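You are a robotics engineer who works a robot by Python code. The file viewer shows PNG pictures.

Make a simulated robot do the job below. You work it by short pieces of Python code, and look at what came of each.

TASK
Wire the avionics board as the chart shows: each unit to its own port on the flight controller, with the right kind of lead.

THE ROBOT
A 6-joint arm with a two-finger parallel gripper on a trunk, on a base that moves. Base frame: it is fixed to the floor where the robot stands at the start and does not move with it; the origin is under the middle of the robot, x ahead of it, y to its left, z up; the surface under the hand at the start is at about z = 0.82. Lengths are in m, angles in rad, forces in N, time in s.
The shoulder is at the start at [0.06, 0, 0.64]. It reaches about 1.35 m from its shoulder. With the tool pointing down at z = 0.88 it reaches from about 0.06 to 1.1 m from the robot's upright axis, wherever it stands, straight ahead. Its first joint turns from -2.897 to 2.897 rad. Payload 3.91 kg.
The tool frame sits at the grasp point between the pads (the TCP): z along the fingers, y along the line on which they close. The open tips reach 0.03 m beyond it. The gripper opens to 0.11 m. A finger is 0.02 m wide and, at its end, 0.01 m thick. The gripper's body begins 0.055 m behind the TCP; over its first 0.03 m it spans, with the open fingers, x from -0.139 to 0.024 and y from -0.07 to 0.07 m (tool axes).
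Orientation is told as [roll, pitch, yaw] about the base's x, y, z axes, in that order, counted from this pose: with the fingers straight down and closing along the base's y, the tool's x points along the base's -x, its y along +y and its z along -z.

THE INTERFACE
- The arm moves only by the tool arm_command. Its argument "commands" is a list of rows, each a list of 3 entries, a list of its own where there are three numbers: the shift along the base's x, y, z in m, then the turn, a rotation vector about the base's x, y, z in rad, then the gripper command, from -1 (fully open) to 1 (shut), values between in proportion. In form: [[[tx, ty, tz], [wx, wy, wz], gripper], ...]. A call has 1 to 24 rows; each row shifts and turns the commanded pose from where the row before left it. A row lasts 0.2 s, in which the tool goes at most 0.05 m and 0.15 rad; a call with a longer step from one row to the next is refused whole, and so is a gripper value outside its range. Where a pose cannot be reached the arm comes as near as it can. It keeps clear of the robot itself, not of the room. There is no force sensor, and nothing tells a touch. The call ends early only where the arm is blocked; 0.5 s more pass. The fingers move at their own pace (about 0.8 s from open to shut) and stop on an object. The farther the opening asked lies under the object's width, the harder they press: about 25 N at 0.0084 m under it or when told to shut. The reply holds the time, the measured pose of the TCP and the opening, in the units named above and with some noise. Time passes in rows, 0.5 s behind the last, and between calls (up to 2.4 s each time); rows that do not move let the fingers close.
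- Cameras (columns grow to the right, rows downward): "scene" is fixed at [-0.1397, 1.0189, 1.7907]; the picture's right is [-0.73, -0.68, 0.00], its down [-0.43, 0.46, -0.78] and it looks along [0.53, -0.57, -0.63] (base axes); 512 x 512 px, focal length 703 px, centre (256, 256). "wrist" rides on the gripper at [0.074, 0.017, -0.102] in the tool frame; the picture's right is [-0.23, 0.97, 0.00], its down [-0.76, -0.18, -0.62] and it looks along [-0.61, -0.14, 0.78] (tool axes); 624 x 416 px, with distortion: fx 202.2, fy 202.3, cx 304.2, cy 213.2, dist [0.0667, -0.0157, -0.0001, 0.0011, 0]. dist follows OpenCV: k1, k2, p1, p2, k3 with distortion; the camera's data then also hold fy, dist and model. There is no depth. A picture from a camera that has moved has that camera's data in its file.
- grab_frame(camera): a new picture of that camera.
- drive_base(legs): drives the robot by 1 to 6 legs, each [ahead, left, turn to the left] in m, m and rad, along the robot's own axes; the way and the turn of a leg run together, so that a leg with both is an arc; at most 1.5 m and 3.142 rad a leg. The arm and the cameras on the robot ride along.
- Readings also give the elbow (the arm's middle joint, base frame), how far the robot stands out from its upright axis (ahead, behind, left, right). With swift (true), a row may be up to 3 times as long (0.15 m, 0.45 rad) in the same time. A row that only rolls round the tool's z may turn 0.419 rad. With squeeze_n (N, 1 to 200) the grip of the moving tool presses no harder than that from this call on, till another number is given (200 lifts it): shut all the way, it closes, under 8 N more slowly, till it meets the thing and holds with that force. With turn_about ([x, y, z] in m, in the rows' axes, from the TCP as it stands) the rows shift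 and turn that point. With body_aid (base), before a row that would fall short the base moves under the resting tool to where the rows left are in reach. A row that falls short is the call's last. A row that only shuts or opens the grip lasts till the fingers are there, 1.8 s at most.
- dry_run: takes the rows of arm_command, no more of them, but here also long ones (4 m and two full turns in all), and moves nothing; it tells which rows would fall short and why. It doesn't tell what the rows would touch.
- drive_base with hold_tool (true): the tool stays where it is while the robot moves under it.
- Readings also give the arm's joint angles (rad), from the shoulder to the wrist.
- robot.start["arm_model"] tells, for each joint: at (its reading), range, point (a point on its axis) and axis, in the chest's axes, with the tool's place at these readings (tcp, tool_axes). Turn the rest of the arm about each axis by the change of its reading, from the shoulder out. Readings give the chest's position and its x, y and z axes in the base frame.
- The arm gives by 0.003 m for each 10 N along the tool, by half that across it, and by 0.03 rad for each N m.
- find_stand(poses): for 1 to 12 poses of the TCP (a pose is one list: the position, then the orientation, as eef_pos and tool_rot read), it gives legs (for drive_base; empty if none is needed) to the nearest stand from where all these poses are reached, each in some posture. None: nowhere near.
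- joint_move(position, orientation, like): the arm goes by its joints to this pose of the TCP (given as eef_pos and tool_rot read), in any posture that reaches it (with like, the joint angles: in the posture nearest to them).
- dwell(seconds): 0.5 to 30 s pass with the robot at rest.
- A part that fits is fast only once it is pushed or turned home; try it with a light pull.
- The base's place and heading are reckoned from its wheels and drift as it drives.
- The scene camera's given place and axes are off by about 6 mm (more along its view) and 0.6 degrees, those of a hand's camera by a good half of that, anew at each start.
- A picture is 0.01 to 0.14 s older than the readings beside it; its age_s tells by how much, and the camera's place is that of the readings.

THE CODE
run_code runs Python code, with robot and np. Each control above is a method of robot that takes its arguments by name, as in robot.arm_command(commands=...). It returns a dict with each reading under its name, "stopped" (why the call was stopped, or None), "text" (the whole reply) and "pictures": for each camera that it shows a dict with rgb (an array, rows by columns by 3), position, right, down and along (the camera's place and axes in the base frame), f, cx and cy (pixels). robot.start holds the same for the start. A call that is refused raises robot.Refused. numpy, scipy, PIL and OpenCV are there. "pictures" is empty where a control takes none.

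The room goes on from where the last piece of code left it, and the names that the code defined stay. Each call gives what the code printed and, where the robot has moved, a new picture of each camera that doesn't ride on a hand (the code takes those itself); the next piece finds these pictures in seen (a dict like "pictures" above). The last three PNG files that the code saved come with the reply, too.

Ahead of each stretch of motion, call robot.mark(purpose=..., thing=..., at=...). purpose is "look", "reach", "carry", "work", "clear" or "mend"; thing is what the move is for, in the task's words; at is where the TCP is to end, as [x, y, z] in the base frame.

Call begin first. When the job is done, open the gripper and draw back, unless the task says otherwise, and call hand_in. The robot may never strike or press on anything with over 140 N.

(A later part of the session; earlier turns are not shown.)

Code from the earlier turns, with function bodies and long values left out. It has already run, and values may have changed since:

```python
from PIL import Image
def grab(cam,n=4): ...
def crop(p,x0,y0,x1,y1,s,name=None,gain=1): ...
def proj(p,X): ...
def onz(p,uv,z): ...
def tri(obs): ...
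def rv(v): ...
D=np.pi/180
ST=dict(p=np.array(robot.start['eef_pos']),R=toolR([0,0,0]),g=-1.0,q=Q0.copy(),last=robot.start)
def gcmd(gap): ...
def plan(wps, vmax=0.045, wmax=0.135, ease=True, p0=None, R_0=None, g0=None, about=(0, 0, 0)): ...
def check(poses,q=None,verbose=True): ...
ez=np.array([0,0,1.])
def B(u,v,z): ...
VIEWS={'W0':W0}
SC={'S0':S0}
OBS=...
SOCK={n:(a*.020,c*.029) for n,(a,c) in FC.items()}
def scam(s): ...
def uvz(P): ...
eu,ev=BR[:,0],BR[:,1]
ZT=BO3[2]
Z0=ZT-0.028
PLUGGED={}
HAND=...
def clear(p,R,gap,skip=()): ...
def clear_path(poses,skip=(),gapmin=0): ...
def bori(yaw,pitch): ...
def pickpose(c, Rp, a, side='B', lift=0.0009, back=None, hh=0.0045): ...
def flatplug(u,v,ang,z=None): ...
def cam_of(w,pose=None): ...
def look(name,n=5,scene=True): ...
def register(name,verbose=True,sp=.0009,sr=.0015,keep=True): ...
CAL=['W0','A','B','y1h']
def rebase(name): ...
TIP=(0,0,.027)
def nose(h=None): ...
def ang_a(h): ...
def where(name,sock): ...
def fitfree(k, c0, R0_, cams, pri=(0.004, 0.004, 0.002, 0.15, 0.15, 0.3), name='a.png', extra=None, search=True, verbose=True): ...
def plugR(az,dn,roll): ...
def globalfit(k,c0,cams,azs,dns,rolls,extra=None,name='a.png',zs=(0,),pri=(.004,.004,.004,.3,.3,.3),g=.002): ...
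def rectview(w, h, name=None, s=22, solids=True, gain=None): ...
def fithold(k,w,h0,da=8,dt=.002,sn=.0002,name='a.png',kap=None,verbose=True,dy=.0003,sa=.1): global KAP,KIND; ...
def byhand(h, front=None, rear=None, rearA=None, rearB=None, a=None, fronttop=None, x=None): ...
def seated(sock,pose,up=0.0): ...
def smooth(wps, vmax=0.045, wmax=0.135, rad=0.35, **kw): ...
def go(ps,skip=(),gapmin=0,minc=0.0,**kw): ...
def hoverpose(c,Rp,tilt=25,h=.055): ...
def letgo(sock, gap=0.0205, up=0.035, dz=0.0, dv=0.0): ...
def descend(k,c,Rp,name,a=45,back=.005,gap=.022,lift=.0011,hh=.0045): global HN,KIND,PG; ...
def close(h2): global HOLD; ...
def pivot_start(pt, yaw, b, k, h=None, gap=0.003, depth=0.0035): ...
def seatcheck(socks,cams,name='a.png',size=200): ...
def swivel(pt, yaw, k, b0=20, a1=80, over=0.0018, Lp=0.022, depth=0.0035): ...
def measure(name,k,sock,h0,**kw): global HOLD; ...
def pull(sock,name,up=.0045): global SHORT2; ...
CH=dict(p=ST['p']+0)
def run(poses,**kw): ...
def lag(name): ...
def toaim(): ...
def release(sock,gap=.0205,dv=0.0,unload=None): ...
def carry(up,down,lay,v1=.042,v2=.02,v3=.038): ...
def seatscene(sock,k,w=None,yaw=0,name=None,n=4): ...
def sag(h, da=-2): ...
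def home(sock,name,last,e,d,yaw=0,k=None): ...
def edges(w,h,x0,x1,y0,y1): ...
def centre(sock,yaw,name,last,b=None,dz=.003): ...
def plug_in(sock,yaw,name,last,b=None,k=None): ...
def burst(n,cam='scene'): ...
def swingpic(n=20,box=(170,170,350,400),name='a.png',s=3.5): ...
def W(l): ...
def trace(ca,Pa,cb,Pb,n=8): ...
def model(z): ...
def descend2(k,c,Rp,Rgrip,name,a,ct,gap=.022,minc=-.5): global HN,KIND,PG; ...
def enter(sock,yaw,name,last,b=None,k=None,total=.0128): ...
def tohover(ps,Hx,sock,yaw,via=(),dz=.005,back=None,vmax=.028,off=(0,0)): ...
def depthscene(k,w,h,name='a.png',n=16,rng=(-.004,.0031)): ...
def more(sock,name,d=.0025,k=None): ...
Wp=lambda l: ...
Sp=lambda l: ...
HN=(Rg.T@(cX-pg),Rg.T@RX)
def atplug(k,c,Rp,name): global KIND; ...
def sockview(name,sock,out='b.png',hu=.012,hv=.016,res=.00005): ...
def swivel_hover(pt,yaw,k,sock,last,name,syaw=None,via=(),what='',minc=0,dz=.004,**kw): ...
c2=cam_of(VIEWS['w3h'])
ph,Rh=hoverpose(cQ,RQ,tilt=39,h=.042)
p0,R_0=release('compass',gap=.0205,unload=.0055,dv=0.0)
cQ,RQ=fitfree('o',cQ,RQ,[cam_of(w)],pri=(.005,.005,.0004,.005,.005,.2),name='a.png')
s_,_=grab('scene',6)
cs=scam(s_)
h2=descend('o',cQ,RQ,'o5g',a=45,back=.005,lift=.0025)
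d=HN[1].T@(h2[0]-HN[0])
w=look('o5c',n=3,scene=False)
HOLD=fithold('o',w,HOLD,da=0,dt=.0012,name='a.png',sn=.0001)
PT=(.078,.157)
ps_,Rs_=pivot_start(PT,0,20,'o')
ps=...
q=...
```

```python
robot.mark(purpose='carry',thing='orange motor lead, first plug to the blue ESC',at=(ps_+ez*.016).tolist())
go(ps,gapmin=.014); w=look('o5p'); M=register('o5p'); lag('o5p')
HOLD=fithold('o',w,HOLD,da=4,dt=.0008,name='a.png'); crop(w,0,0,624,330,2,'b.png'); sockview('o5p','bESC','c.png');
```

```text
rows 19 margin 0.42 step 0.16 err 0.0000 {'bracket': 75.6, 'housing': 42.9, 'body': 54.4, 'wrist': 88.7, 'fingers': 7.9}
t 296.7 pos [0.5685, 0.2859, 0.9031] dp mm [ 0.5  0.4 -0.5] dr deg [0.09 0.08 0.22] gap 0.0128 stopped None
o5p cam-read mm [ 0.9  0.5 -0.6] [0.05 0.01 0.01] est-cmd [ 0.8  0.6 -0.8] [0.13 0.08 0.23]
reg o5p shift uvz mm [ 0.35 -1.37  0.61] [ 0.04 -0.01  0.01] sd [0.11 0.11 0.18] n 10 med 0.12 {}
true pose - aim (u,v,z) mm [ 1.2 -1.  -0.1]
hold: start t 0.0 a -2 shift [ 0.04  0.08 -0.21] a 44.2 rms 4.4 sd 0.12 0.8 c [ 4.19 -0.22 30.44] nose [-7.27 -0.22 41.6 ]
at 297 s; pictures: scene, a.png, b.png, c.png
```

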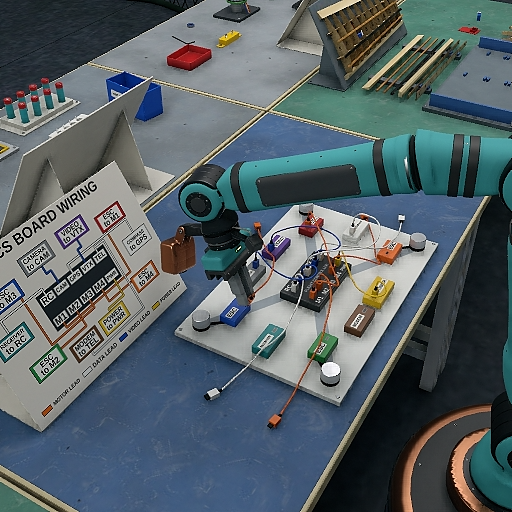

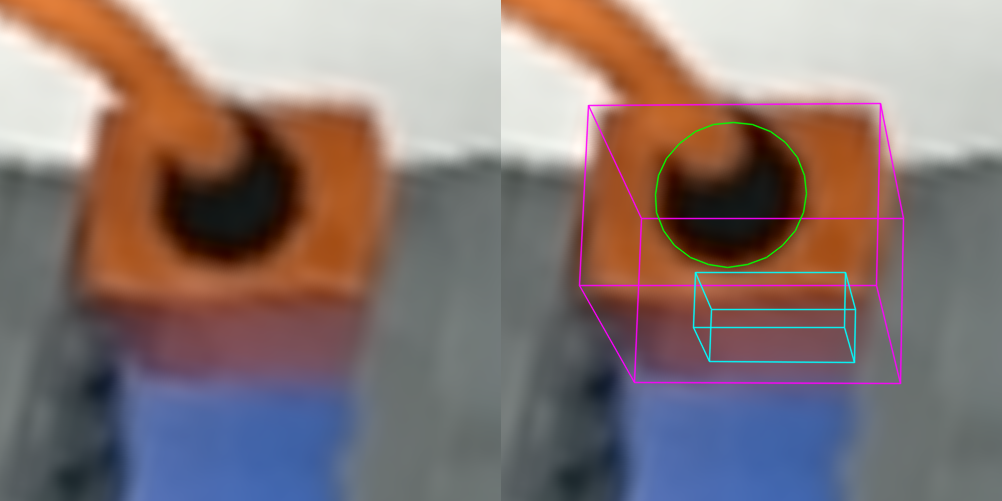

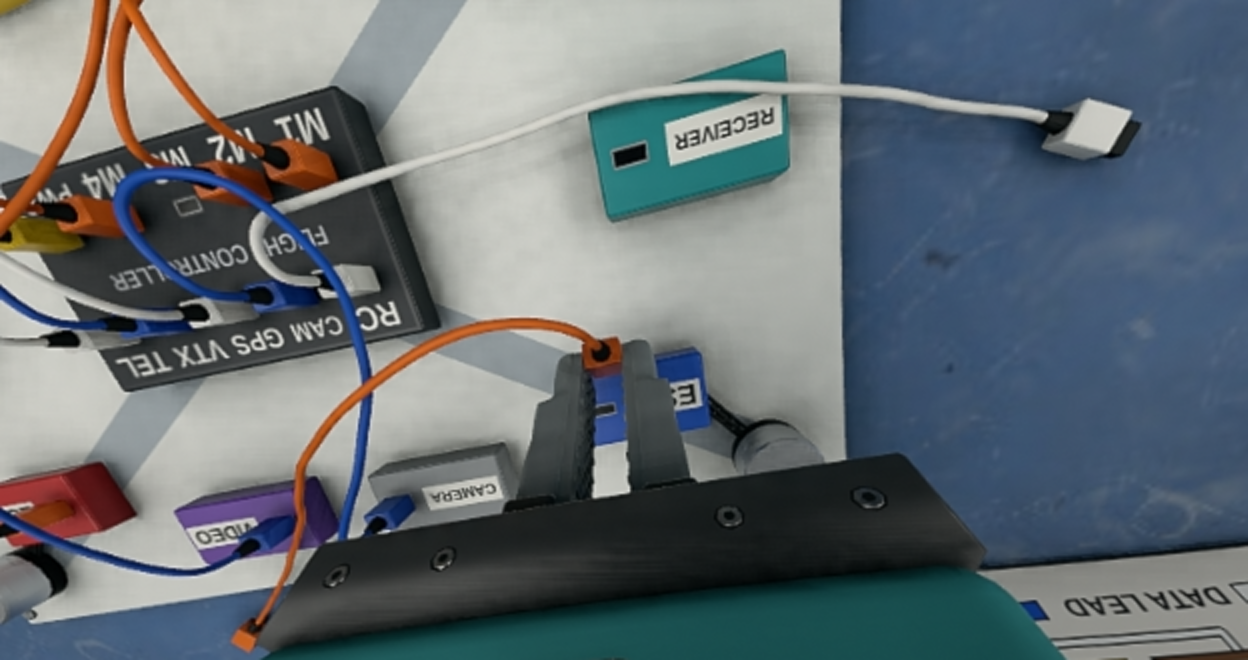

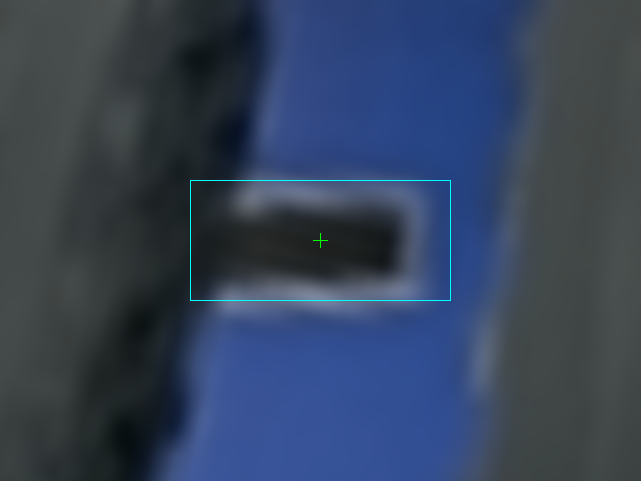

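```python
for s in ('bESC','M3','receiver','gESC','modem','oESC'):
    out=[]
    for n,o in OBS.items():
        if s in o and len(o)>=6 and n in VIEWS:
            c=cam_of(VIEWS[n]); X=onz(c,np.array([o[s]]),ZT)[0]; out.append((n,np.linalg.norm(X-c['position']),(uvz(X)[:2]-SOCK[s])*1e3))
    out.sort(key=lambda t:t[1]); print(s,np.round(SOCK[s],4),len(out),'median',np.median([t[2] for t in out],0).round(2) if out else '',[(n,round(d,2),e.round(1).tolist()) for n,d,e in out[:6]])
```

```text
bESC [0.095 0.148] 14 median [-0.17 -0.05] [('o4p', np.float64(0.19), [-0.1, -0.1]), ('b3iu', np.float64(0.2), [-0.2, -0.0]), ('b3it', np.float64(0.2), [-0.3, -0.0]), ('b3s', np.float64(0.21), [-0.2, -0.0]), ('b4iu', np.float64(0.24), [-0.4, -0.0]), ('b1iu', np.float64(0.24), [-0.1, -0.1])]
M3 [-0.02  0.  ] 39 median [-0.12 -0.19] [('o1iu', np.float64(0.16), [0.1, -0.1]), ('o1iw', np.float64(0.17), [0.0, -0.1]), ('y2u', np.float64(0.17), [-0.0, -0.1]), ('o1it', np.float64(0.17), [0.1, -0.1]), ('y2w', np.float64(0.17), [0.0, -0.0]), ('o1t', np.float64(0.17), [0.0, -0.1])]
receiver [0.    0.178] 26 median [-0.13 -0.06] [('o5p', np.float64(0.19), [-0.2, -0.2]), ('w2ju', np.float64(0.2), [-0.2, -0.1]), ('w2jt', np.float64(0.2), [-0.2, -0.1]), ('w2it', np.float64(0.21), [-0.2, -0.1]), ('w2r', np.float64(0.21), [-0.2, -0.1]), ('w2s', np.float64(0.21), [-0.1, -0.1])]
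gESC [-0.095  0.148] 12 median [-0.04  0.04] [('y2h', np.float64(0.16), [-0.0, -0.1]), ('o2p', np.float64(0.2), [-0.1, -0.0]), ('o1p', np.float64(0.2), [-0.1, 0.0]), ('y1v', np.float64(0.22), [-0.0, 0.1]), ('y1u', np.float64(0.22), [-0.0, 0.1]), ('y1w', np.float64(0.22), [-0.0, 0.0])]
modem [-0.125  0.043] 11 median [-0.11 -0.05] [('y1v', np.float64(0.17), [-0.1, -0.1]), ('y1u', np.float64(0.17), [-0.1, -0.1]), ('y1w', np.float64(0.17), [-0.1, -0.1]), ('y1t', np.float64(0.17), [-0.1, 0.0]), ('y1r', np.float64(0.17), [-0.1, -0.0]), ('y1q', np.float64(0.18), [-0.1, -0.0])]
oESC [-0.095 -0.148] 25 median [-0.09 -0.17] [('y2u', np.float64(0.2), [-0.1, -0.1]), ('y2w', np.float64(0.2), [-0.1, -0.1]), ('y2t', np.float64(0.2), [-0.1, -0.1]), ('o1iu', np.float64(0.21), [-0.1, -0.2]), ('o1iw', np.float64(0.21), [-0.1, -0.2]), ('y2s', np.float64(0.21), [-0.1, -0.1])]
at 297 s; pictures: none, as the robot has not moved
```

```python
def swivel_hover(pt,yaw,k,sock,last,name,syaw=None,via=(),what='',minc=0,dz=.004,stop=False,**kw):
    global HOLD
    rebase(last); ps,Hx=swivel(pt,yaw,k,**kw)
    Pv=nose(Hx)-Hx[1][:,0]*.027; Rn=rv([0,5.8*D,0])@Hx[1]; Hx=(Pv+Rn[:,0]*.011,Rn)
    hv=tohover(ps,Hx,sock,yaw if syaw is None else syaw,via=via,dz=dz)
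    robot.mark(purpose='work',thing='swivel the plug upright for '+sock,at=ps[-1][0].tolist())
    go(ps,gapmin=.009,squeeze_n=10,minc=minc)
    robot.mark(purpose='carry',thing=what+' into '+sock,at=(hv[-1][0]-ez*(.007+dz)).tolist())
    if stop: HOLD=Hx; return hv
    go(hv,gapmin=.009,squeeze_n=200,minc=minc)
    print('expected',Hx[0],ang_a(Hx)); w=measure(name,k,sock,Hx,da=6); lag(name); return w
OFFH=(0,0); CAL.append('o5p')
w=swivel_hover(PT,0,'o','bESC','o5p','o5s',what='orange motor lead, first plug',dz=.005)
Hd=depthscene('o',w,HOLD,name='c.png'); sockview('o5s','bESC');
```

```text
rows 7 margin 0.43 step 0.04 err 0.0000 {'bracket': 53.2, 'housing': 162.3, 'body': 72.2, 'wrist': 152.4, 'fingers': 6.3}
t 298.7 pos [0.5774, 0.2897, 0.8921] dp mm [-0.3  1.8 -0.6] dr deg [ 0.01  0.21 -0.09] gap 0.0137 stopped None
rows 2 margin 0.57 step 0.10 err 0.0000 {'bracket': 83.5, 'housing': 162.4, 'body': 88.2, 'wrist': 171.1, 'fingers': 16.0}
t 300.4 pos [0.5944, 0.2828, 0.9027] dp mm [0.4 0.5 0.3] dr deg [-0.29 -0.02 -0.12] gap 0.0131 stopped None
expected [ 0.0085 -0.0002  0.0323] 85.8
o5s cam-read mm [-0.   0.5 -1. ] [ 0.11  0.09 -0.02] est-cmd [ 0.4  0.7 -0.1] [-0.21  0.04 -0.13]
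reg o5s shift uvz mm [-0.88 -1.35 -0.51] [-0.01  0.    0.02] sd [0.16 0.15 0.26] n 6 med 0.08 {}
hold: start t -0.4 a 4 shift [-0.03 -0.04 -0.09] a 87.7 rms 4.8 sd 0.14 0.8 c [ 8.64 -0.34 32.28] nose [ 8.02 -0.34 48.26]
nose - socket mm [-1.18 -1.09  4.48] axis lean u,v deg [-2.  -0.2] yaw -0.1
true pose - aim (u,v,z) mm [ 0.9 -1.8 -0.7]
depth shift mm -1.0 [22.2 21.5 20.7 19.9 19.2 18.9 18.8 19.2 20.  20.8 21.8 22.9 23.7 24.2 24.6]
at 300 s; pictures: scene, a.png, c.png, b.png
```

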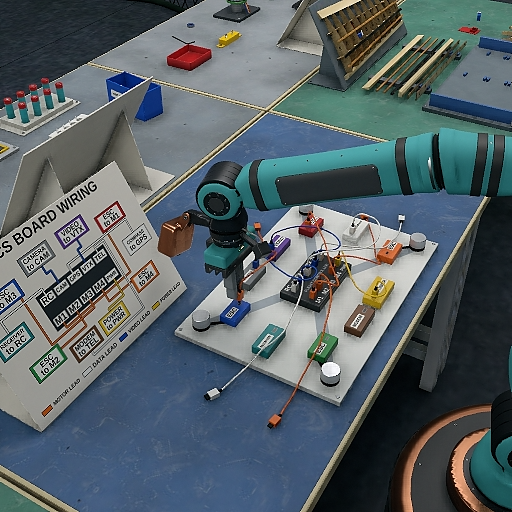

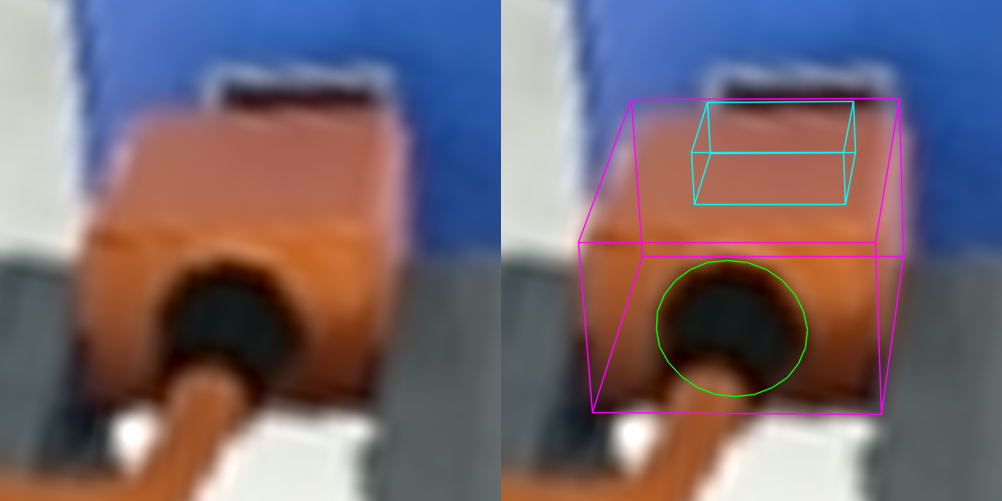

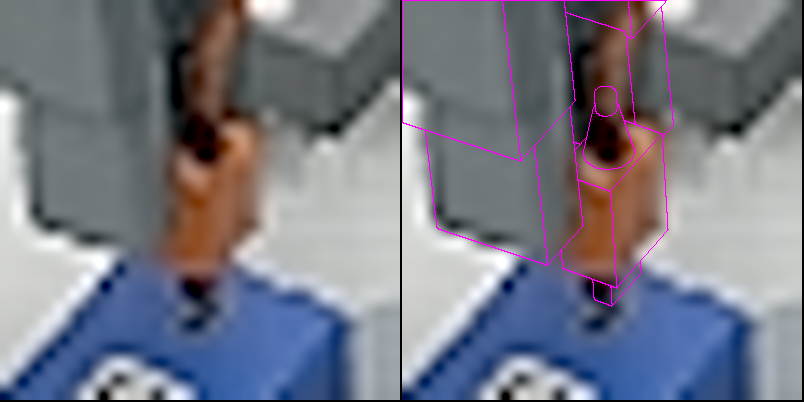

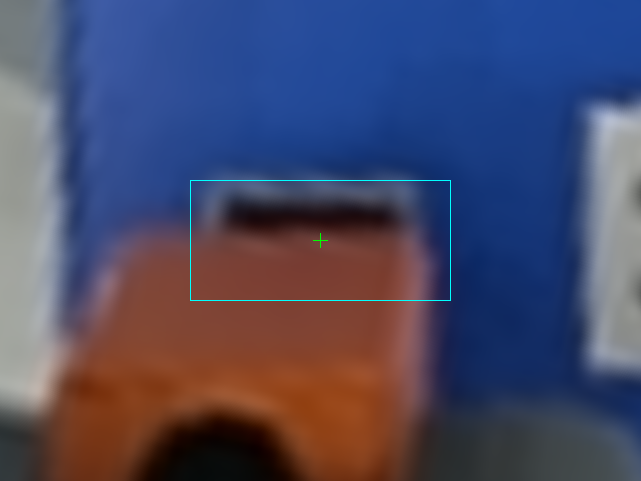

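```python
Hb=byhand(HOLD,front=107,rear=326); HOLD=(Hb[0]+(Hd[0]-HOLD[0])*.8,Hb[1])
S0=SOCK['bESC']; SOCK['bESC']=tuple(np.array(S0)+[-.0002,-.0004]); where('o5s','bESC'); CAL.append('o5s')
ok=enter('bESC',0,'o5i','o5s',total=.0135); print(ok); SOCK['bESC']=S0
```

```text
by hand: a 85.6 c [ 8.48 -0.34 32.27] nose [ 7.26 -0.34 48.22] res [-0.  -0.   0.  -0.1]
nose - socket mm [-0.52 -0.6   5.19] axis lean u,v deg [ 0.1 -0.2] yaw -0.1
t 301.7 pos [0.5939, 0.2828, 0.8936] dp mm [-0.3  0.8  3.5] dr deg [-0.22 -0.07 -0.12] gap 0.0131 stopped None
o5it cam-read mm [ 1.   0.7 -0.6] [ 0.1  -0.07 -0.05] est-cmd [0.  1.1 3.3] [-0.15 -0.12 -0.15]
reg o5it shift uvz mm [-0.41 -0.98 -0.36] [-0.03  0.01  0.06] sd [0.16 0.17 0.26] n 6 med 0.09 {}
nose - socket mm [-0.21 -0.13 -3.6 ] axis lean u,v deg [ 0.1 -0.2] yaw -0.1
true pose - aim (u,v,z) mm [ 0.7 -1.7  2.2]
plug shift in the fingers px [0.04 0.12 0.97]
t 302.4 pos [0.593, 0.2825, 0.888] dp mm [-1.2  0.5  4.9] dr deg [-0.01  0.03 -0.02] gap 0.0131 stopped None
o5iu cam-read mm [ 0.2  0.1 -0.4] [-0.07 -0.13 -0.11] est-cmd [-1.2  0.6  4.7] [-0.06 -0.06 -0.1 ]
reg o5iu shift uvz mm [ 0.9  -0.62  0.5 ] [-0.03  0.05  0.04] sd [0.15 0.15 0.26] n 5 med 0.07 {'Lcamera': 0.1, 'TRC': 0.1, 'TCAM': 0.0, 'TGPS': 0.0, 'TVTX': 0.1}
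nose - socket mm [-0.21  0.07 -8.27] axis lean u,v deg [-0.  -0.1] yaw -0.1
true pose - aim (u,v,z) mm [ 0.8 -1.6  4.5]
pressing mm 5.2 plug shift px [0.16 0.28 0.9 ]
bESC scene: above seat -0.5 mm [16. 15. 15. 16. 16. 17. 18. 19.]
True
at 302 s; pictures: scene
```

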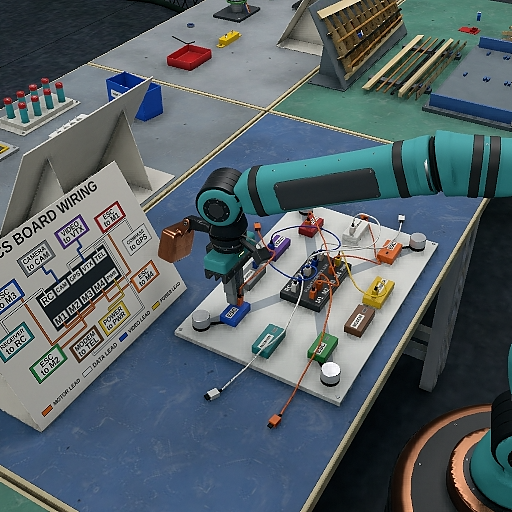

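```python
PLUGGED['bESC']='o'
s_,_=grab('scene',8); cs=scam(s_); w=VIEWS['o5iu']; cw=cam_of(w)
P=onz(cs,np.array([[258.,226.5]]),Z0+.0045)[0]; print(uvz(P),proj(cw,P))
crop(cs,225,205,325,305,8,'b.png'); crop(w,60,100,400,416,3,'c.png')
cY,RY=globalfit('o',P,[cs,cam_of(VIEWS['o5p'])],np.arange(-80,-30,10),[0,10,20],[0,90],name='a.png',pri=(.005,.005,.002,.2,.2,.3))
for a in (48,45,40,35):
    pg,Rg=pickpose(cY,RY,a,lift=.002,back=.005); q=uvz(pg+HAND['housing']@Rg.T); print(a,clear(pg,Rg,.022),(q.min(0)-[0,0,ZT]).round(3),(q.max(0)-[0,0,ZT]).round(3))
```

```text
[ 0.2083 -0.122   0.8243] [123.4852 281.0227]
free o uv [ 207.8 -120.3] above board -7.2 table 4.8 az -52.0 nose down 0.5 roll 84.8 rms 8.5 sd [0.19 0.3  0.21] [1.1 4.2 4.2]
48 {'bracket': 137.5, 'housing': -27.5, 'body': 18.4, 'wrist': 47.4, 'fingers': 2.3} [ 0.108  0.002 -0.002] [0.14  0.033 0.026]
45 {'bracket': 136.2, 'housing': -7.8, 'body': 22.1, 'wrist': 54.3, 'fingers': 2.3} [ 0.109 -0.001  0.006] [0.141 0.032 0.035]
40 {'bracket': 133.4, 'housing': 7.1, 'body': 28.0, 'wrist': 65.4, 'fingers': 2.3} [ 0.113 -0.005  0.018] [0.143 0.029 0.048]
35 {'bracket': 129.6, 'housing': 38.0, 'body': 36.5, 'wrist': 57.7, 'fingers': 2.3} [ 0.117 -0.01   0.031] [0.147 0.024 0.061]
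at 302 s; pictures: b.png, c.png, a.png
```

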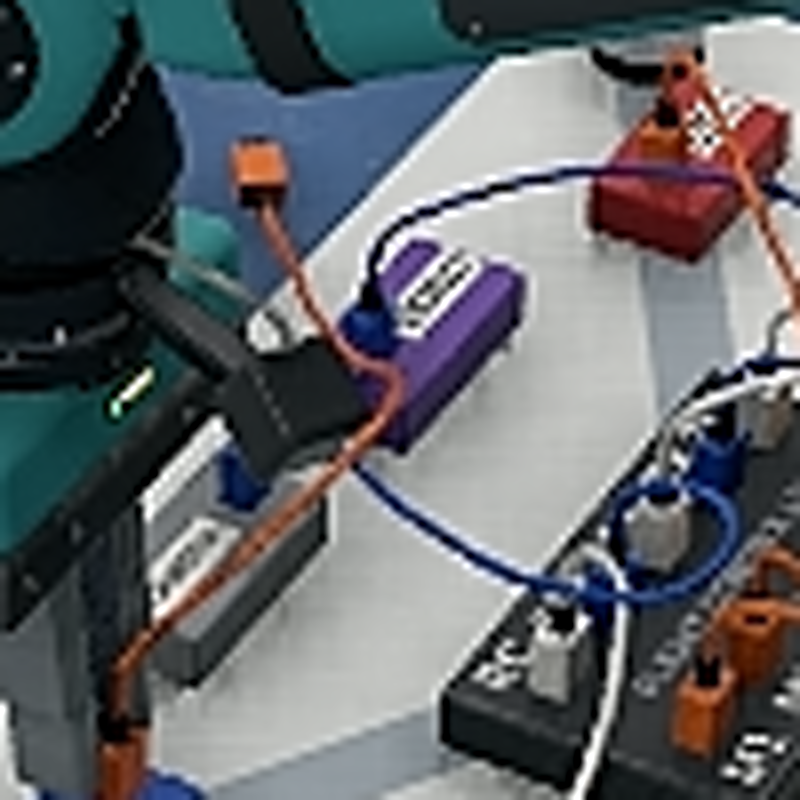

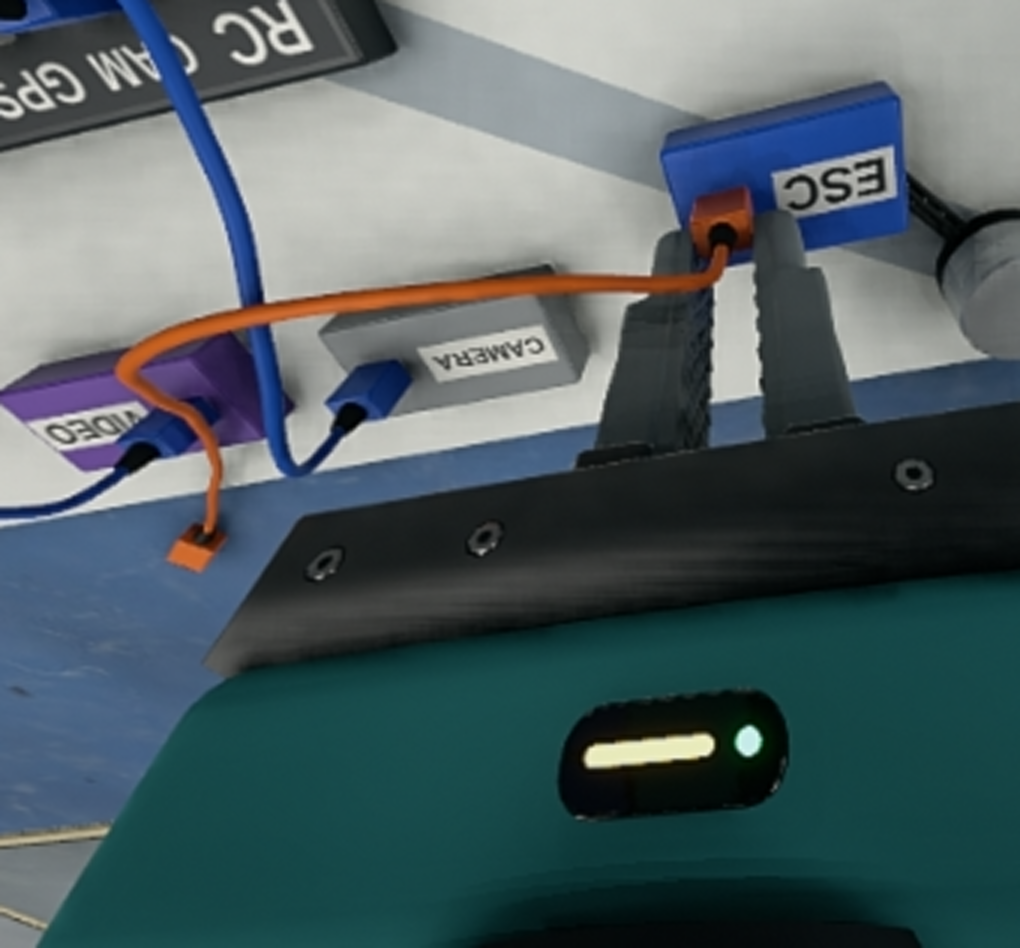

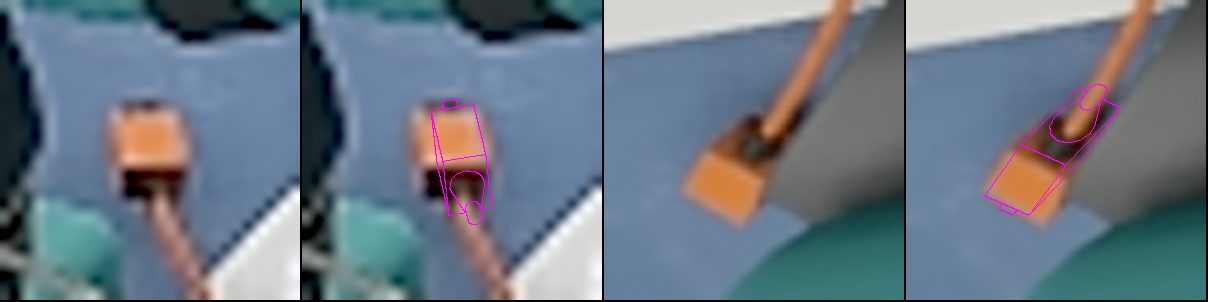

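```python
cY,RY=fitfree('o',*flatplug(.208,-.122,-55),[cs,cw],pri=(.005,.005,.0005,.02,.02,.3),name=None)
ph,Rh=hoverpose(cY,plugR(-66,0,0),tilt=29,h=.045)
p0,R_0=release('bESC',gap=.0205,unload=.0045,dv=0.0)
robot.mark(purpose='reach',thing='orange motor lead of the blue ESC, second plug for M3',at=(cY+ez*.025).tolist())
go(smooth([(p0+ez*.075+eu*.008,bori(-4,0),None),(B(.175,.0,.985),bori(-42,-14),gcmd(.026)),(ph,Rh,gcmd(.026))],about=TIP,wmax=.145),skip=('bESC',))
w=look('o6h'); register('o6h'); lag('o6h')
cY,RY=fitfree('o',cY,RY,[cam_of(w),cs],pri=(.005,.005,.001,.02,.1,.2),name='a.png')
seatcheck(['bESC'],[scam(SC['o6h'])],name=None); crop(w,100,0,624,300,2,'b.png')
for yw,a in ((-66,45),(-66,42),(-62,40)):
    pg,Rg=pickpose(cY,plugR(yw,0,0),a,lift=.002,back=.005); q=uvz(pg+HAND['housing']@Rg.T); print(a,clear(pg,Rg,.026),(q.min(0)-[0,0,ZT]).round(3),(q.max(0)-[0,0,ZT]).round(3))
```

```text
free o uv [ 210.3 -120.5] above board -7.3 table 4.7 az -51.7 nose down -0.7 roll 0.6 rms 5.2 sd [0.18 0.25 0.17] [0.7 0.5 0.7]
t 303.5 pos [0.5922, 0.2835, 0.8997] dp mm [-0.8 -0.  -1.6] dr deg [-0.12  0.01 -0.01] gap 0.021 stopped None
rows 11 margin 0.62 step 0.16 err 0.0000 {'bracket': 91.3, 'housing': 106.7, 'body': 83.4, 'wrist': 135.8, 'fingers': 28.3}
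t 306.3 pos [0.7497, 0.05, 0.8962] dp mm [ 2.  -1.  -0.6] dr deg [-0.15  0.02  0.09] gap 0.0259 stopped None
o6h cam-read mm [1.2 0.4 1.9] [-0.01 -0.18 -0.05] est-cmd [ 2.4 -0.9  0.1] [-0.15 -0.11  0.05]
no features
true pose - aim (u,v,z) mm [ 2.2 -1.3  0.1]
free o uv [ 209.3 -120.6] above board -7.3 table 4.7 az -53.0 nose down -0.0 roll 0.8 rms 5.0 sd [0.09 0.23 0.22] [0.6 0.4 0.4]
bESC above seat mm 0.00 rms 9.0; 
45 {'bracket': 136.2, 'housing': 23.8, 'body': 22.0, 'wrist': 42.3, 'fingers': 2.2} [0.147 0.017 0.006] [0.177 0.045 0.034]
42 {'bracket': 134.6, 'housing': 31.4, 'body': 25.7, 'wrist': 48.0, 'fingers': 2.2} [0.148 0.014 0.013] [0.178 0.043 0.043]
40 {'bracket': 133.4, 'housing': 21.5, 'body': 28.0, 'wrist': 41.8, 'fingers': 2.2} [0.139 0.008 0.018] [0.169 0.039 0.048]
at 306 s; pictures: scene, a.png, b.png
```

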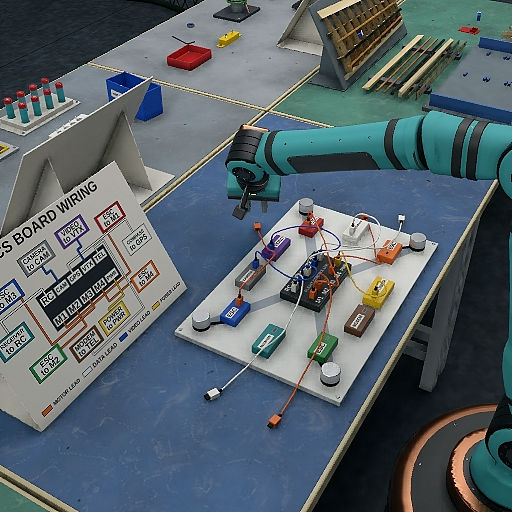

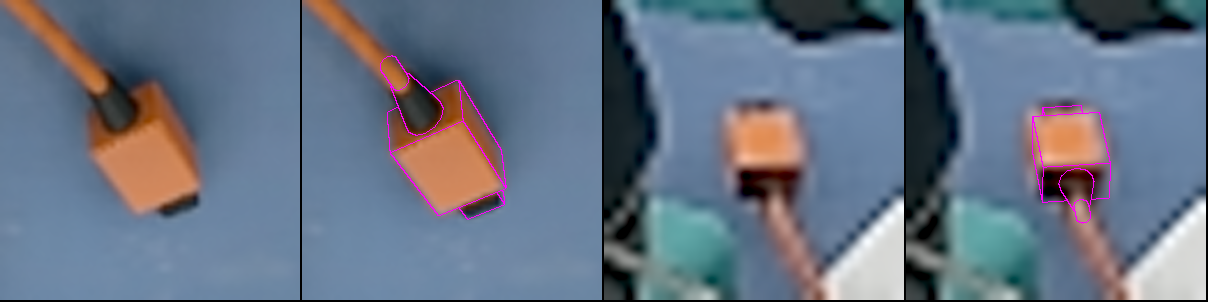

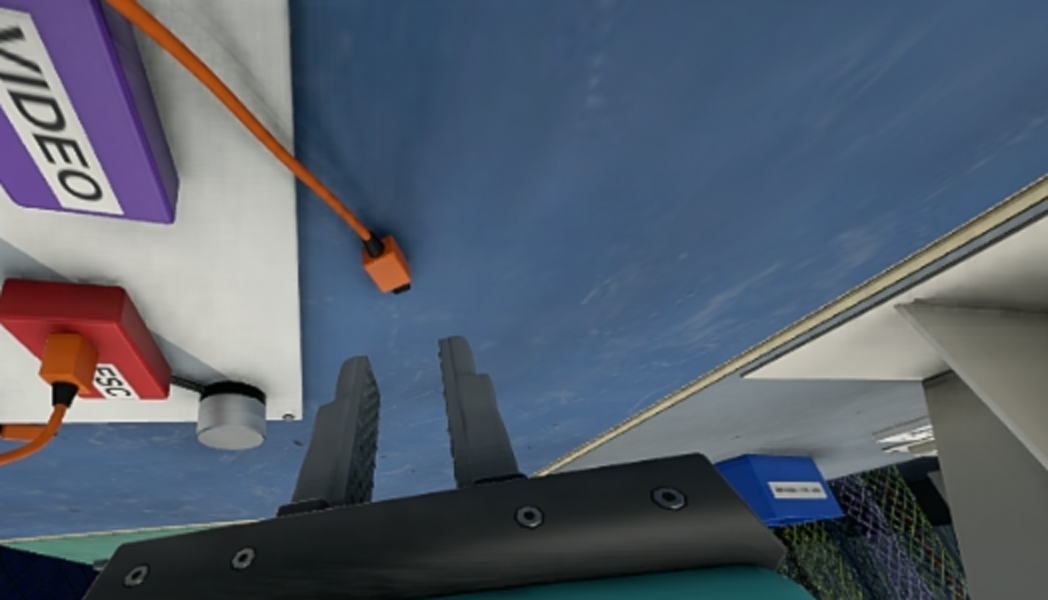

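```python
cY=np.r_[cY[:2],Z0+.0046]; RY=plugR(-53,0,0); Rg_=plugR(-64,0,0)
rebase('o6h'); ST['p']=ST['p']*.7+CH['p']*.3
pg,Rg=pickpose(cY,Rg_,42,lift=.0024,back=.005); PG=(pg,Rg); HN=(Rg.T@(cY-pg),Rg.T@Rg_)
go(plan([(pg,Rg,gcmd(.026))],about=TIP,vmax=.022,wmax=.11),minc=-.5)
h2,d=atplug('o',cY,RY,'o6g'); Image.open('a.png').resize((668,334)).save('b.png'); assert np.abs(d).max()<.003
close(h2); w=look('o6c',n=3,scene=False); print(w['gap']); HOLD=fithold('o',w,HOLD,da=2,dt=.0016,name='a.png',sn=.0001); toaim()
```

```text
rows 4 margin 0.62 step 0.11 err 0.0000 {'bracket': 134.9, 'housing': 31.7, 'body': 26.0, 'wrist': 53.9, 'fingers': 2.5}
t 307.4 pos [0.7414, 0.057, 0.8511] dp mm [-0.5  0.7  0.1] dr deg [0.05 0.04 0.38] gap 0.0259 stopped None
o6g cam-read mm [1.7 0.9 0.6] [ 0.03 -0.02  0.07] est-cmd [0.1 1.  0.3] [0.07 0.02 0.43]
plug off its planned place (along, across, up) mm [0.75 0.21 0.12]
true pose - aim (u,v,z) mm [1.8 0.  0.4]
t 308.0 pos [0.7416, 0.0569, 0.8508] dp mm [-0.5  0.5 -0.2] dr deg [0.04 0.14 0.47] gap 0.013 stopped None
o6c cam-read mm [1.6 0.9 0.6] [-0.02 -0.07  0.01] est-cmd [0.1 0.8 0. ] [0.03 0.09 0.48]
0.013
hold: start t 1.2 a -2 shift [0.01 0.49 1.1 ] a 40.4 rms 4.6 sd 0.1 0.5 c [ 3.    0.19 31.39] nose [-9.19  0.19 41.76]
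at 308 s; pictures: scene, b.png, a.png
```

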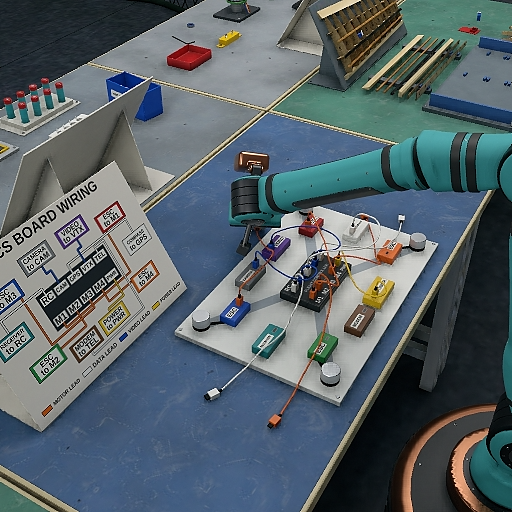

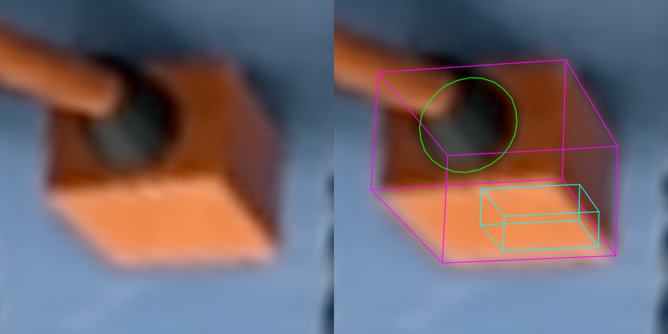

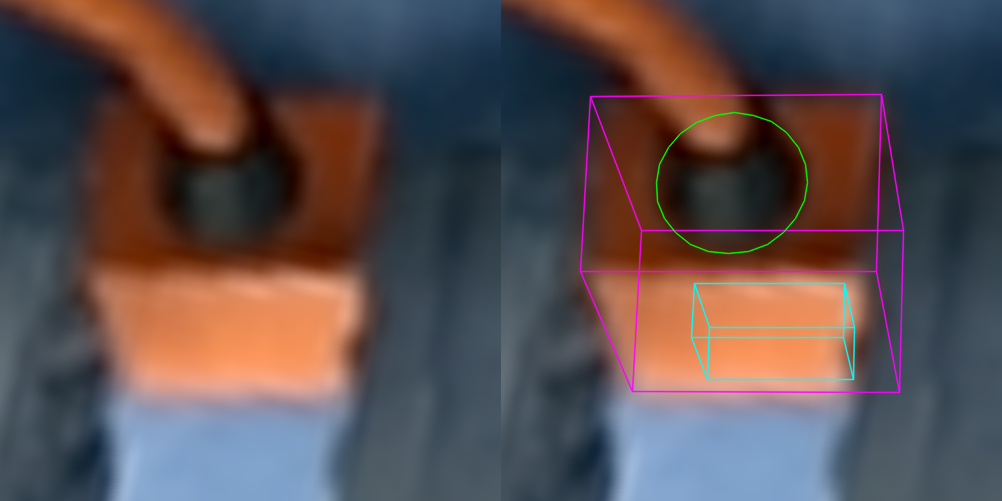

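```python
cs=scam(SC['o5h']); cw=cam_of(VIEWS['w3s']); Wp=lambda l:np.array(l)/2; Sp=lambda l:np.array(l)/6+[235,190]
def trace(ca,Pa,cb,Pb,zr=(-.02,.09)):
    Pa=np.array(Pa,float);Pb=np.array(Pb,float); t=np.linspace(0,len(Pb)-1,160); Q=np.c_[np.interp(t,range(len(Pb)),Pb[:,0]),np.interp(t,range(len(Pb)),Pb[:,1])]
    out=[]
    for a in Pa:
        c=[]
        for q in Q:
            X,e=tri([(ca,a),(cb,q)])
            if zr[0]<X[2]-ZT<zr[1]: c.append((np.abs(np.concatenate(e)).sum(),*uvz(X)[:2],X[2]-ZT))
        b=min(c); out.append(np.r_[b[1:],b[0]/1e3])
    return (np.array(out)*1e3).round(0)
print('M1',trace(cw,Wp([(765,140),(755,70),(720,45),(680,65),(620,130),(560,215),(500,275),(440,340)]),cs,Sp([(472,590),(480,555),(520,548),(570,565),(610,575),(618,555),(595,490),(570,420),(540,320),(500,235)]),(.03,.08)))
print('yellow',trace(cw,Wp([(420,245),(440,205),(490,140),(545,60),(588,3)]),cs,Sp([(625,395),(635,368),(655,400),(680,480),(720,560),(780,615)]),(0,.07)))
print('M4',trace(cw,Wp([(500,245),(460,180),(420,100),(380,55),(345,100)]),cs,Sp([(585,450),(595,410),(640,395),(720,400),(800,420),(865,445)]),(-.02,.07)))
print('M2',trace(cw,Wp([(668,200),(685,130),(730,65),(800,8)]),cs,Sp([(505,540),(515,508),(545,520),(570,570),(575,650),(560,740),(535,835)]),(0,.07)))
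for b0 in (10,12,15):
    ps,Hx=swivel((-.044,-.008),0,'o',b0=b0); p,R=pivot_start((-.044,-.008),0,b0,'o'); q=uvz(p+HAND['bracket']@R.T); print(b0,[ {k:v for k,v in clear(*x[:2],.013).items() if k in('bracket','fingers')} for x in ps[-6::2]],(q.min(0)-[0,0,ZT]).round(3),(q.max(0)-[0,0,ZT]).round(3))
```

```text
M1 [[-30.  61.  44.   0.]
 [-46.  59.  48.   0.]
 [-60.  52.  43.   0.]
 [-63.  42.  35.   0.]
 [-53.  19.  31.   1.]
 [-32.  -7.  30.   2.]
 [-12. -29.  39.   0.]
 [  7. -52.  46.   0.]]
yellow [[-28. -55.  40.   1.]
 [-35. -42.  47.   0.]
 [-54. -23.  42.   0.]
 [-70.   0.  44.   0.]
 [-91.  16.  33.   0.]]
M4 [[ -24.  -29.   35.    0.]
 [ -41.  -33.   48.    0.]
 [ -64.  -39.   51.    0.]
 [ -87.  -54.   42.    0.]
 [-102.  -87.   14.    1.]]
M2 [[-24.  31.  37.   0.]
 [-50.  42.  26.   0.]
 [-52.  54.  45.   0.]
 [-68.  78.  36.   0.]]
10 [{'bracket': 83.6, 'fingers': 7.6}, {'bracket': 69.8, 'fingers': 10.9}, {'bracket': 71.7, 'fingers': 12.8}] [ 0.06  -0.03   0.066] [0.098 0.043 0.135]
12 [{'bracket': 78.6, 'fingers': 7.5}, {'bracket': 66.6, 'fingers': 10.8}, {'bracket': 70.6, 'fingers': 12.7}] [ 0.063 -0.03   0.061] [0.1   0.043 0.13 ]
15 [{'bracket': 53.5, 'fingers': 7.4}, {'bracket': 61.8, 'fingers': 10.5}, {'bracket': 68.9, 'fingers': 12.5}] [ 0.066 -0.03   0.053] [0.106 0.043 0.124]
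at 308 s; pictures: none, as the robot has not moved
```

```python
PT=(.108,-.076); ps_,Rs_=pivot_start(PT,0,20,'o')
ps=carry([(.205,-.118,.868,-58,-30),(.17,-.10,.925,-28,-2),(ps_+ez*.055+eu*.02-ev*.006,bori(-4,17)),(ps_+ez*.033+eu*.007-ev*.003,Rs_),(ps_+ez*.016,Rs_)],[],[],v1=.034)
robot.mark(purpose='carry',thing='orange motor lead of the blue ESC, second plug to M3',at=(ps_+ez*.016).tolist())
go(ps,gapmin=.014); w=look('o6p'); M=register('o6p'); lag('o6p')
HOLD=fithold('o',w,HOLD,da=4,dt=.0008,name='a.png'); crop(w,0,0,624,330,2,'b.png'); crop(SC['o6p'],215,190,395,340,5,'c.png');
```

```text
rows 14 margin 0.37 step 0.21 err 0.0000 {'bracket': 85.5, 'housing': 24.0, 'body': 31.1, 'wrist': 56.1, 'fingers': 6.3}
t 312.0 pos [0.6486, 0.063, 0.9042] dp mm [ 2.8 -0.9 -0.1] dr deg [0.   0.23 0.13] gap 0.013 stopped None
o6p cam-read mm [-0.4  0.8 -0.4] [ 0.02 -0.01 -0.03] est-cmd [ 2.7 -0.7 -0.3] [0.02 0.23 0.1 ]
reg o6p shift uvz mm [-0.01 -0.23  0.52] [ 0.01  0.01 -0.01] sd [0.11 0.13 0.28] n 5 med 0.02 {'TRC': 0.0, 'TCAM': 0.0, 'TGPS': 0.0, 'TVTX': 0.0, 'TTEL': 0.0}
true pose - aim (u,v,z) mm [ 2.5 -1.5  0.2]
hold: start t 0.0 a 0 shift [ 0.07  0.49 -0.04] a 40.6 rms 4.7 sd 0.12 0.7 c [ 2.98  0.19 31.47] nose [-9.18  0.19 41.88]
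at 312 s; pictures: scene, a.png, b.png, c.png
```

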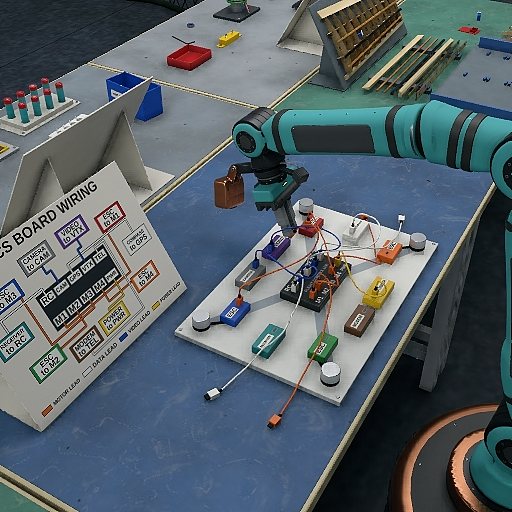

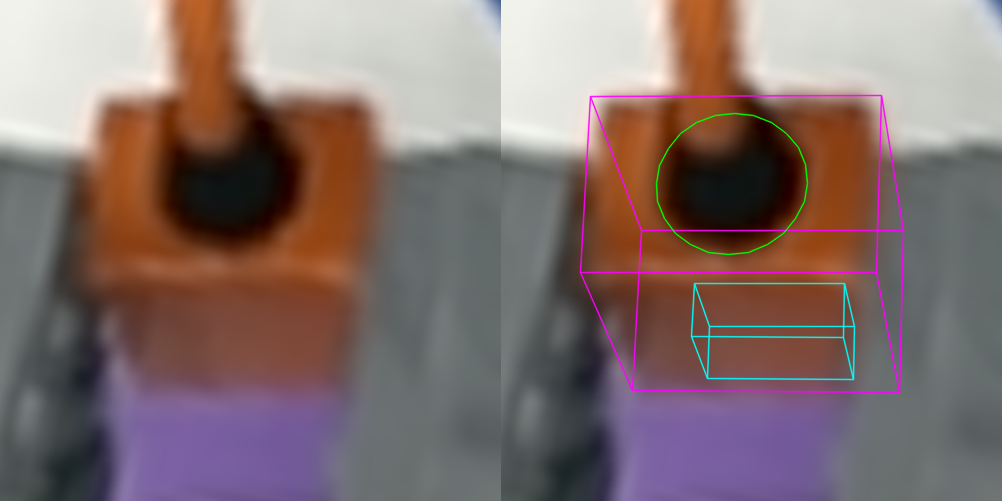

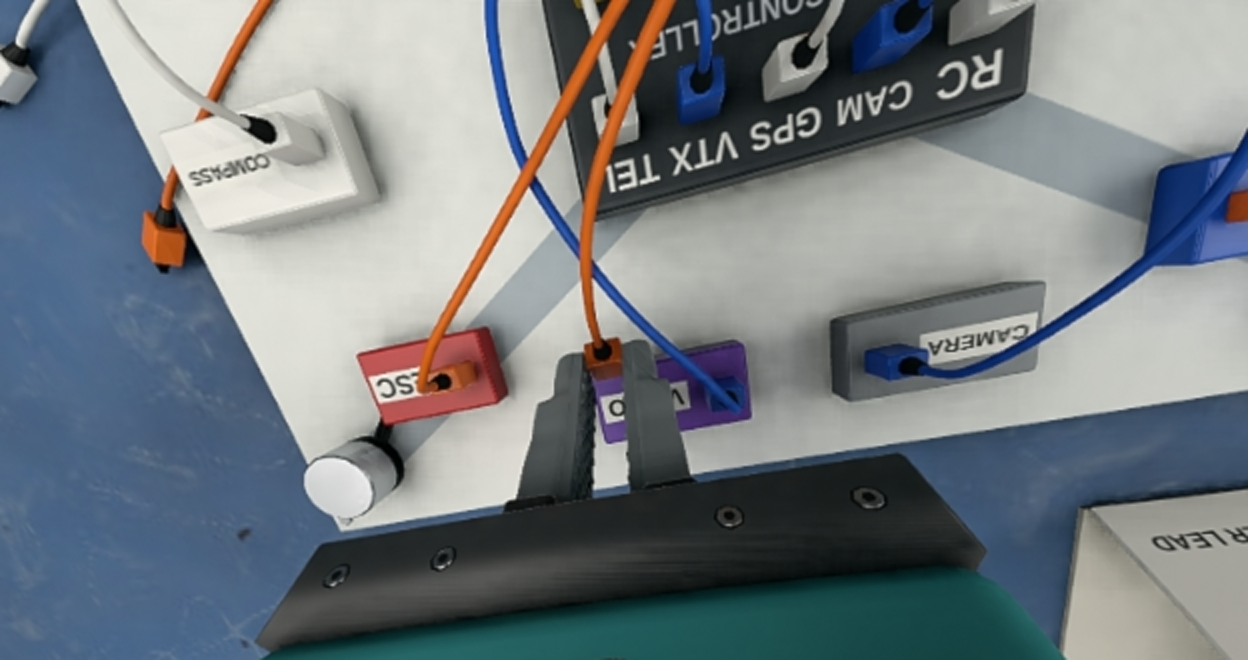

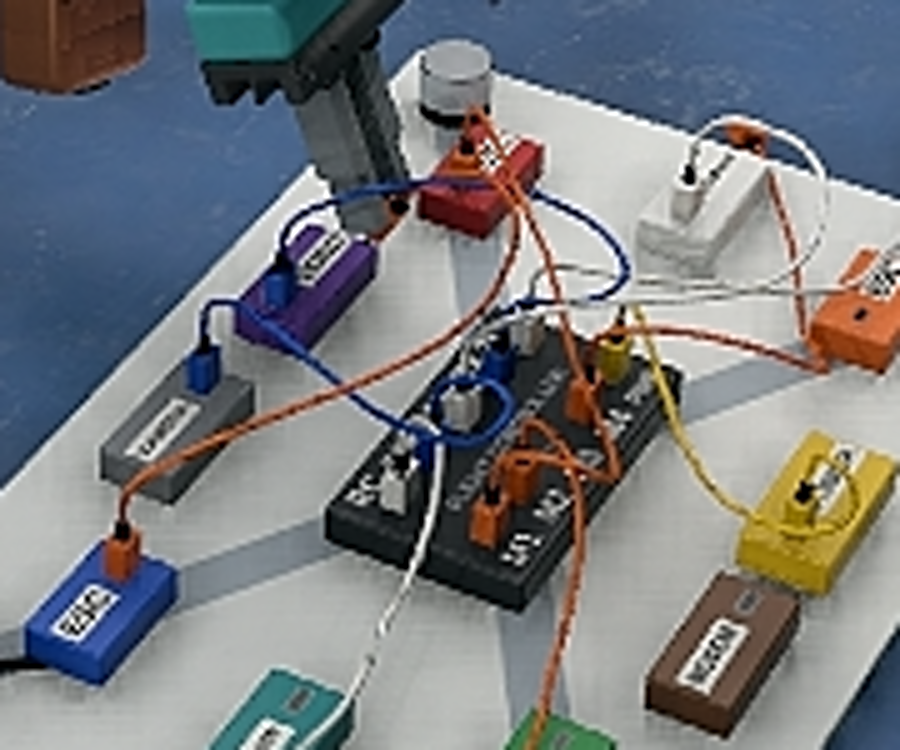

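```python
OFFH=(.008,.004); CAL.append('o6p')
via=[(.10,-.078,.078,0),(.04,-.025,.088,0),(-.011,.005,.08,0)]
w=swivel_hover(PT,0,'o','M3','o6p','o6s',via=via,what='orange motor lead of the blue ESC, second plug',dz=.02)
Hd=depthscene('o',w,HOLD,name='c.png'); crop(w,150,30,500,260,3,'b.png'); OFFH=(0,0)
```

```text
rows 8 margin 0.41 step 0.03 err 0.0000 {'bracket': 69.6, 'housing': 168.2, 'body': 61.5, 'wrist': 134.0, 'fingers': 7.2}
t 314.1 pos [0.6555, 0.0668, 0.8927] dp mm [-1.2  0.5 -1.5] dr deg [-0.03  0.14  0.09] gap 0.0135 stopped None
rows 12 margin 0.53 step 0.05 err 0.0000 {'bracket': 85.9, 'housing': 168.3, 'body': 73.4, 'wrist': 139.9, 'fingers': 17.4}
t 317.0 pos [0.5189, 0.1171, 0.9179] dp mm [-1.  -0.9 -0.9] dr deg [0.17 0.02 0.14] gap 0.0127 stopped None
expected [0.0076 0.0002 0.0336] 85.80000000000001
o6s cam-read mm [0.2 2.7 0.3] [ 0.05 -0.11 -0.11] est-cmd [-0.9  0.  -0.8] [ 0.2  -0.05  0.06]
reg o6s shift uvz mm [-0.55 -1.07  0.26] [0.03 0.   0.02] sd [0.12 0.08 0.1 ] n 7 med 0.16 {'Lreceiver': 0.4}
hold: start t -0.4 a -4 shift [ 0.04  0.34 -0.21] a 81.0 rms 4.5 sd 0.13 0.7 c [ 7.8   0.04 33.67] nose [ 5.3   0.04 49.47]
nose - socket mm [ 7.7   3.12 19.48] axis lean u,v deg [4.9 0.2] yaw 0.1
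true pose - aim (u,v,z) mm [ 1.1 -2.3 -0.3]
depth shift mm 1.0 [20.5 20.3 20.2 20.  19.8 19.3 18.7 18.  17.5 16.8 16.5 16.7 17.3 18.  19. ]
at 317 s; pictures: scene, a.png, c.png, b.png
```

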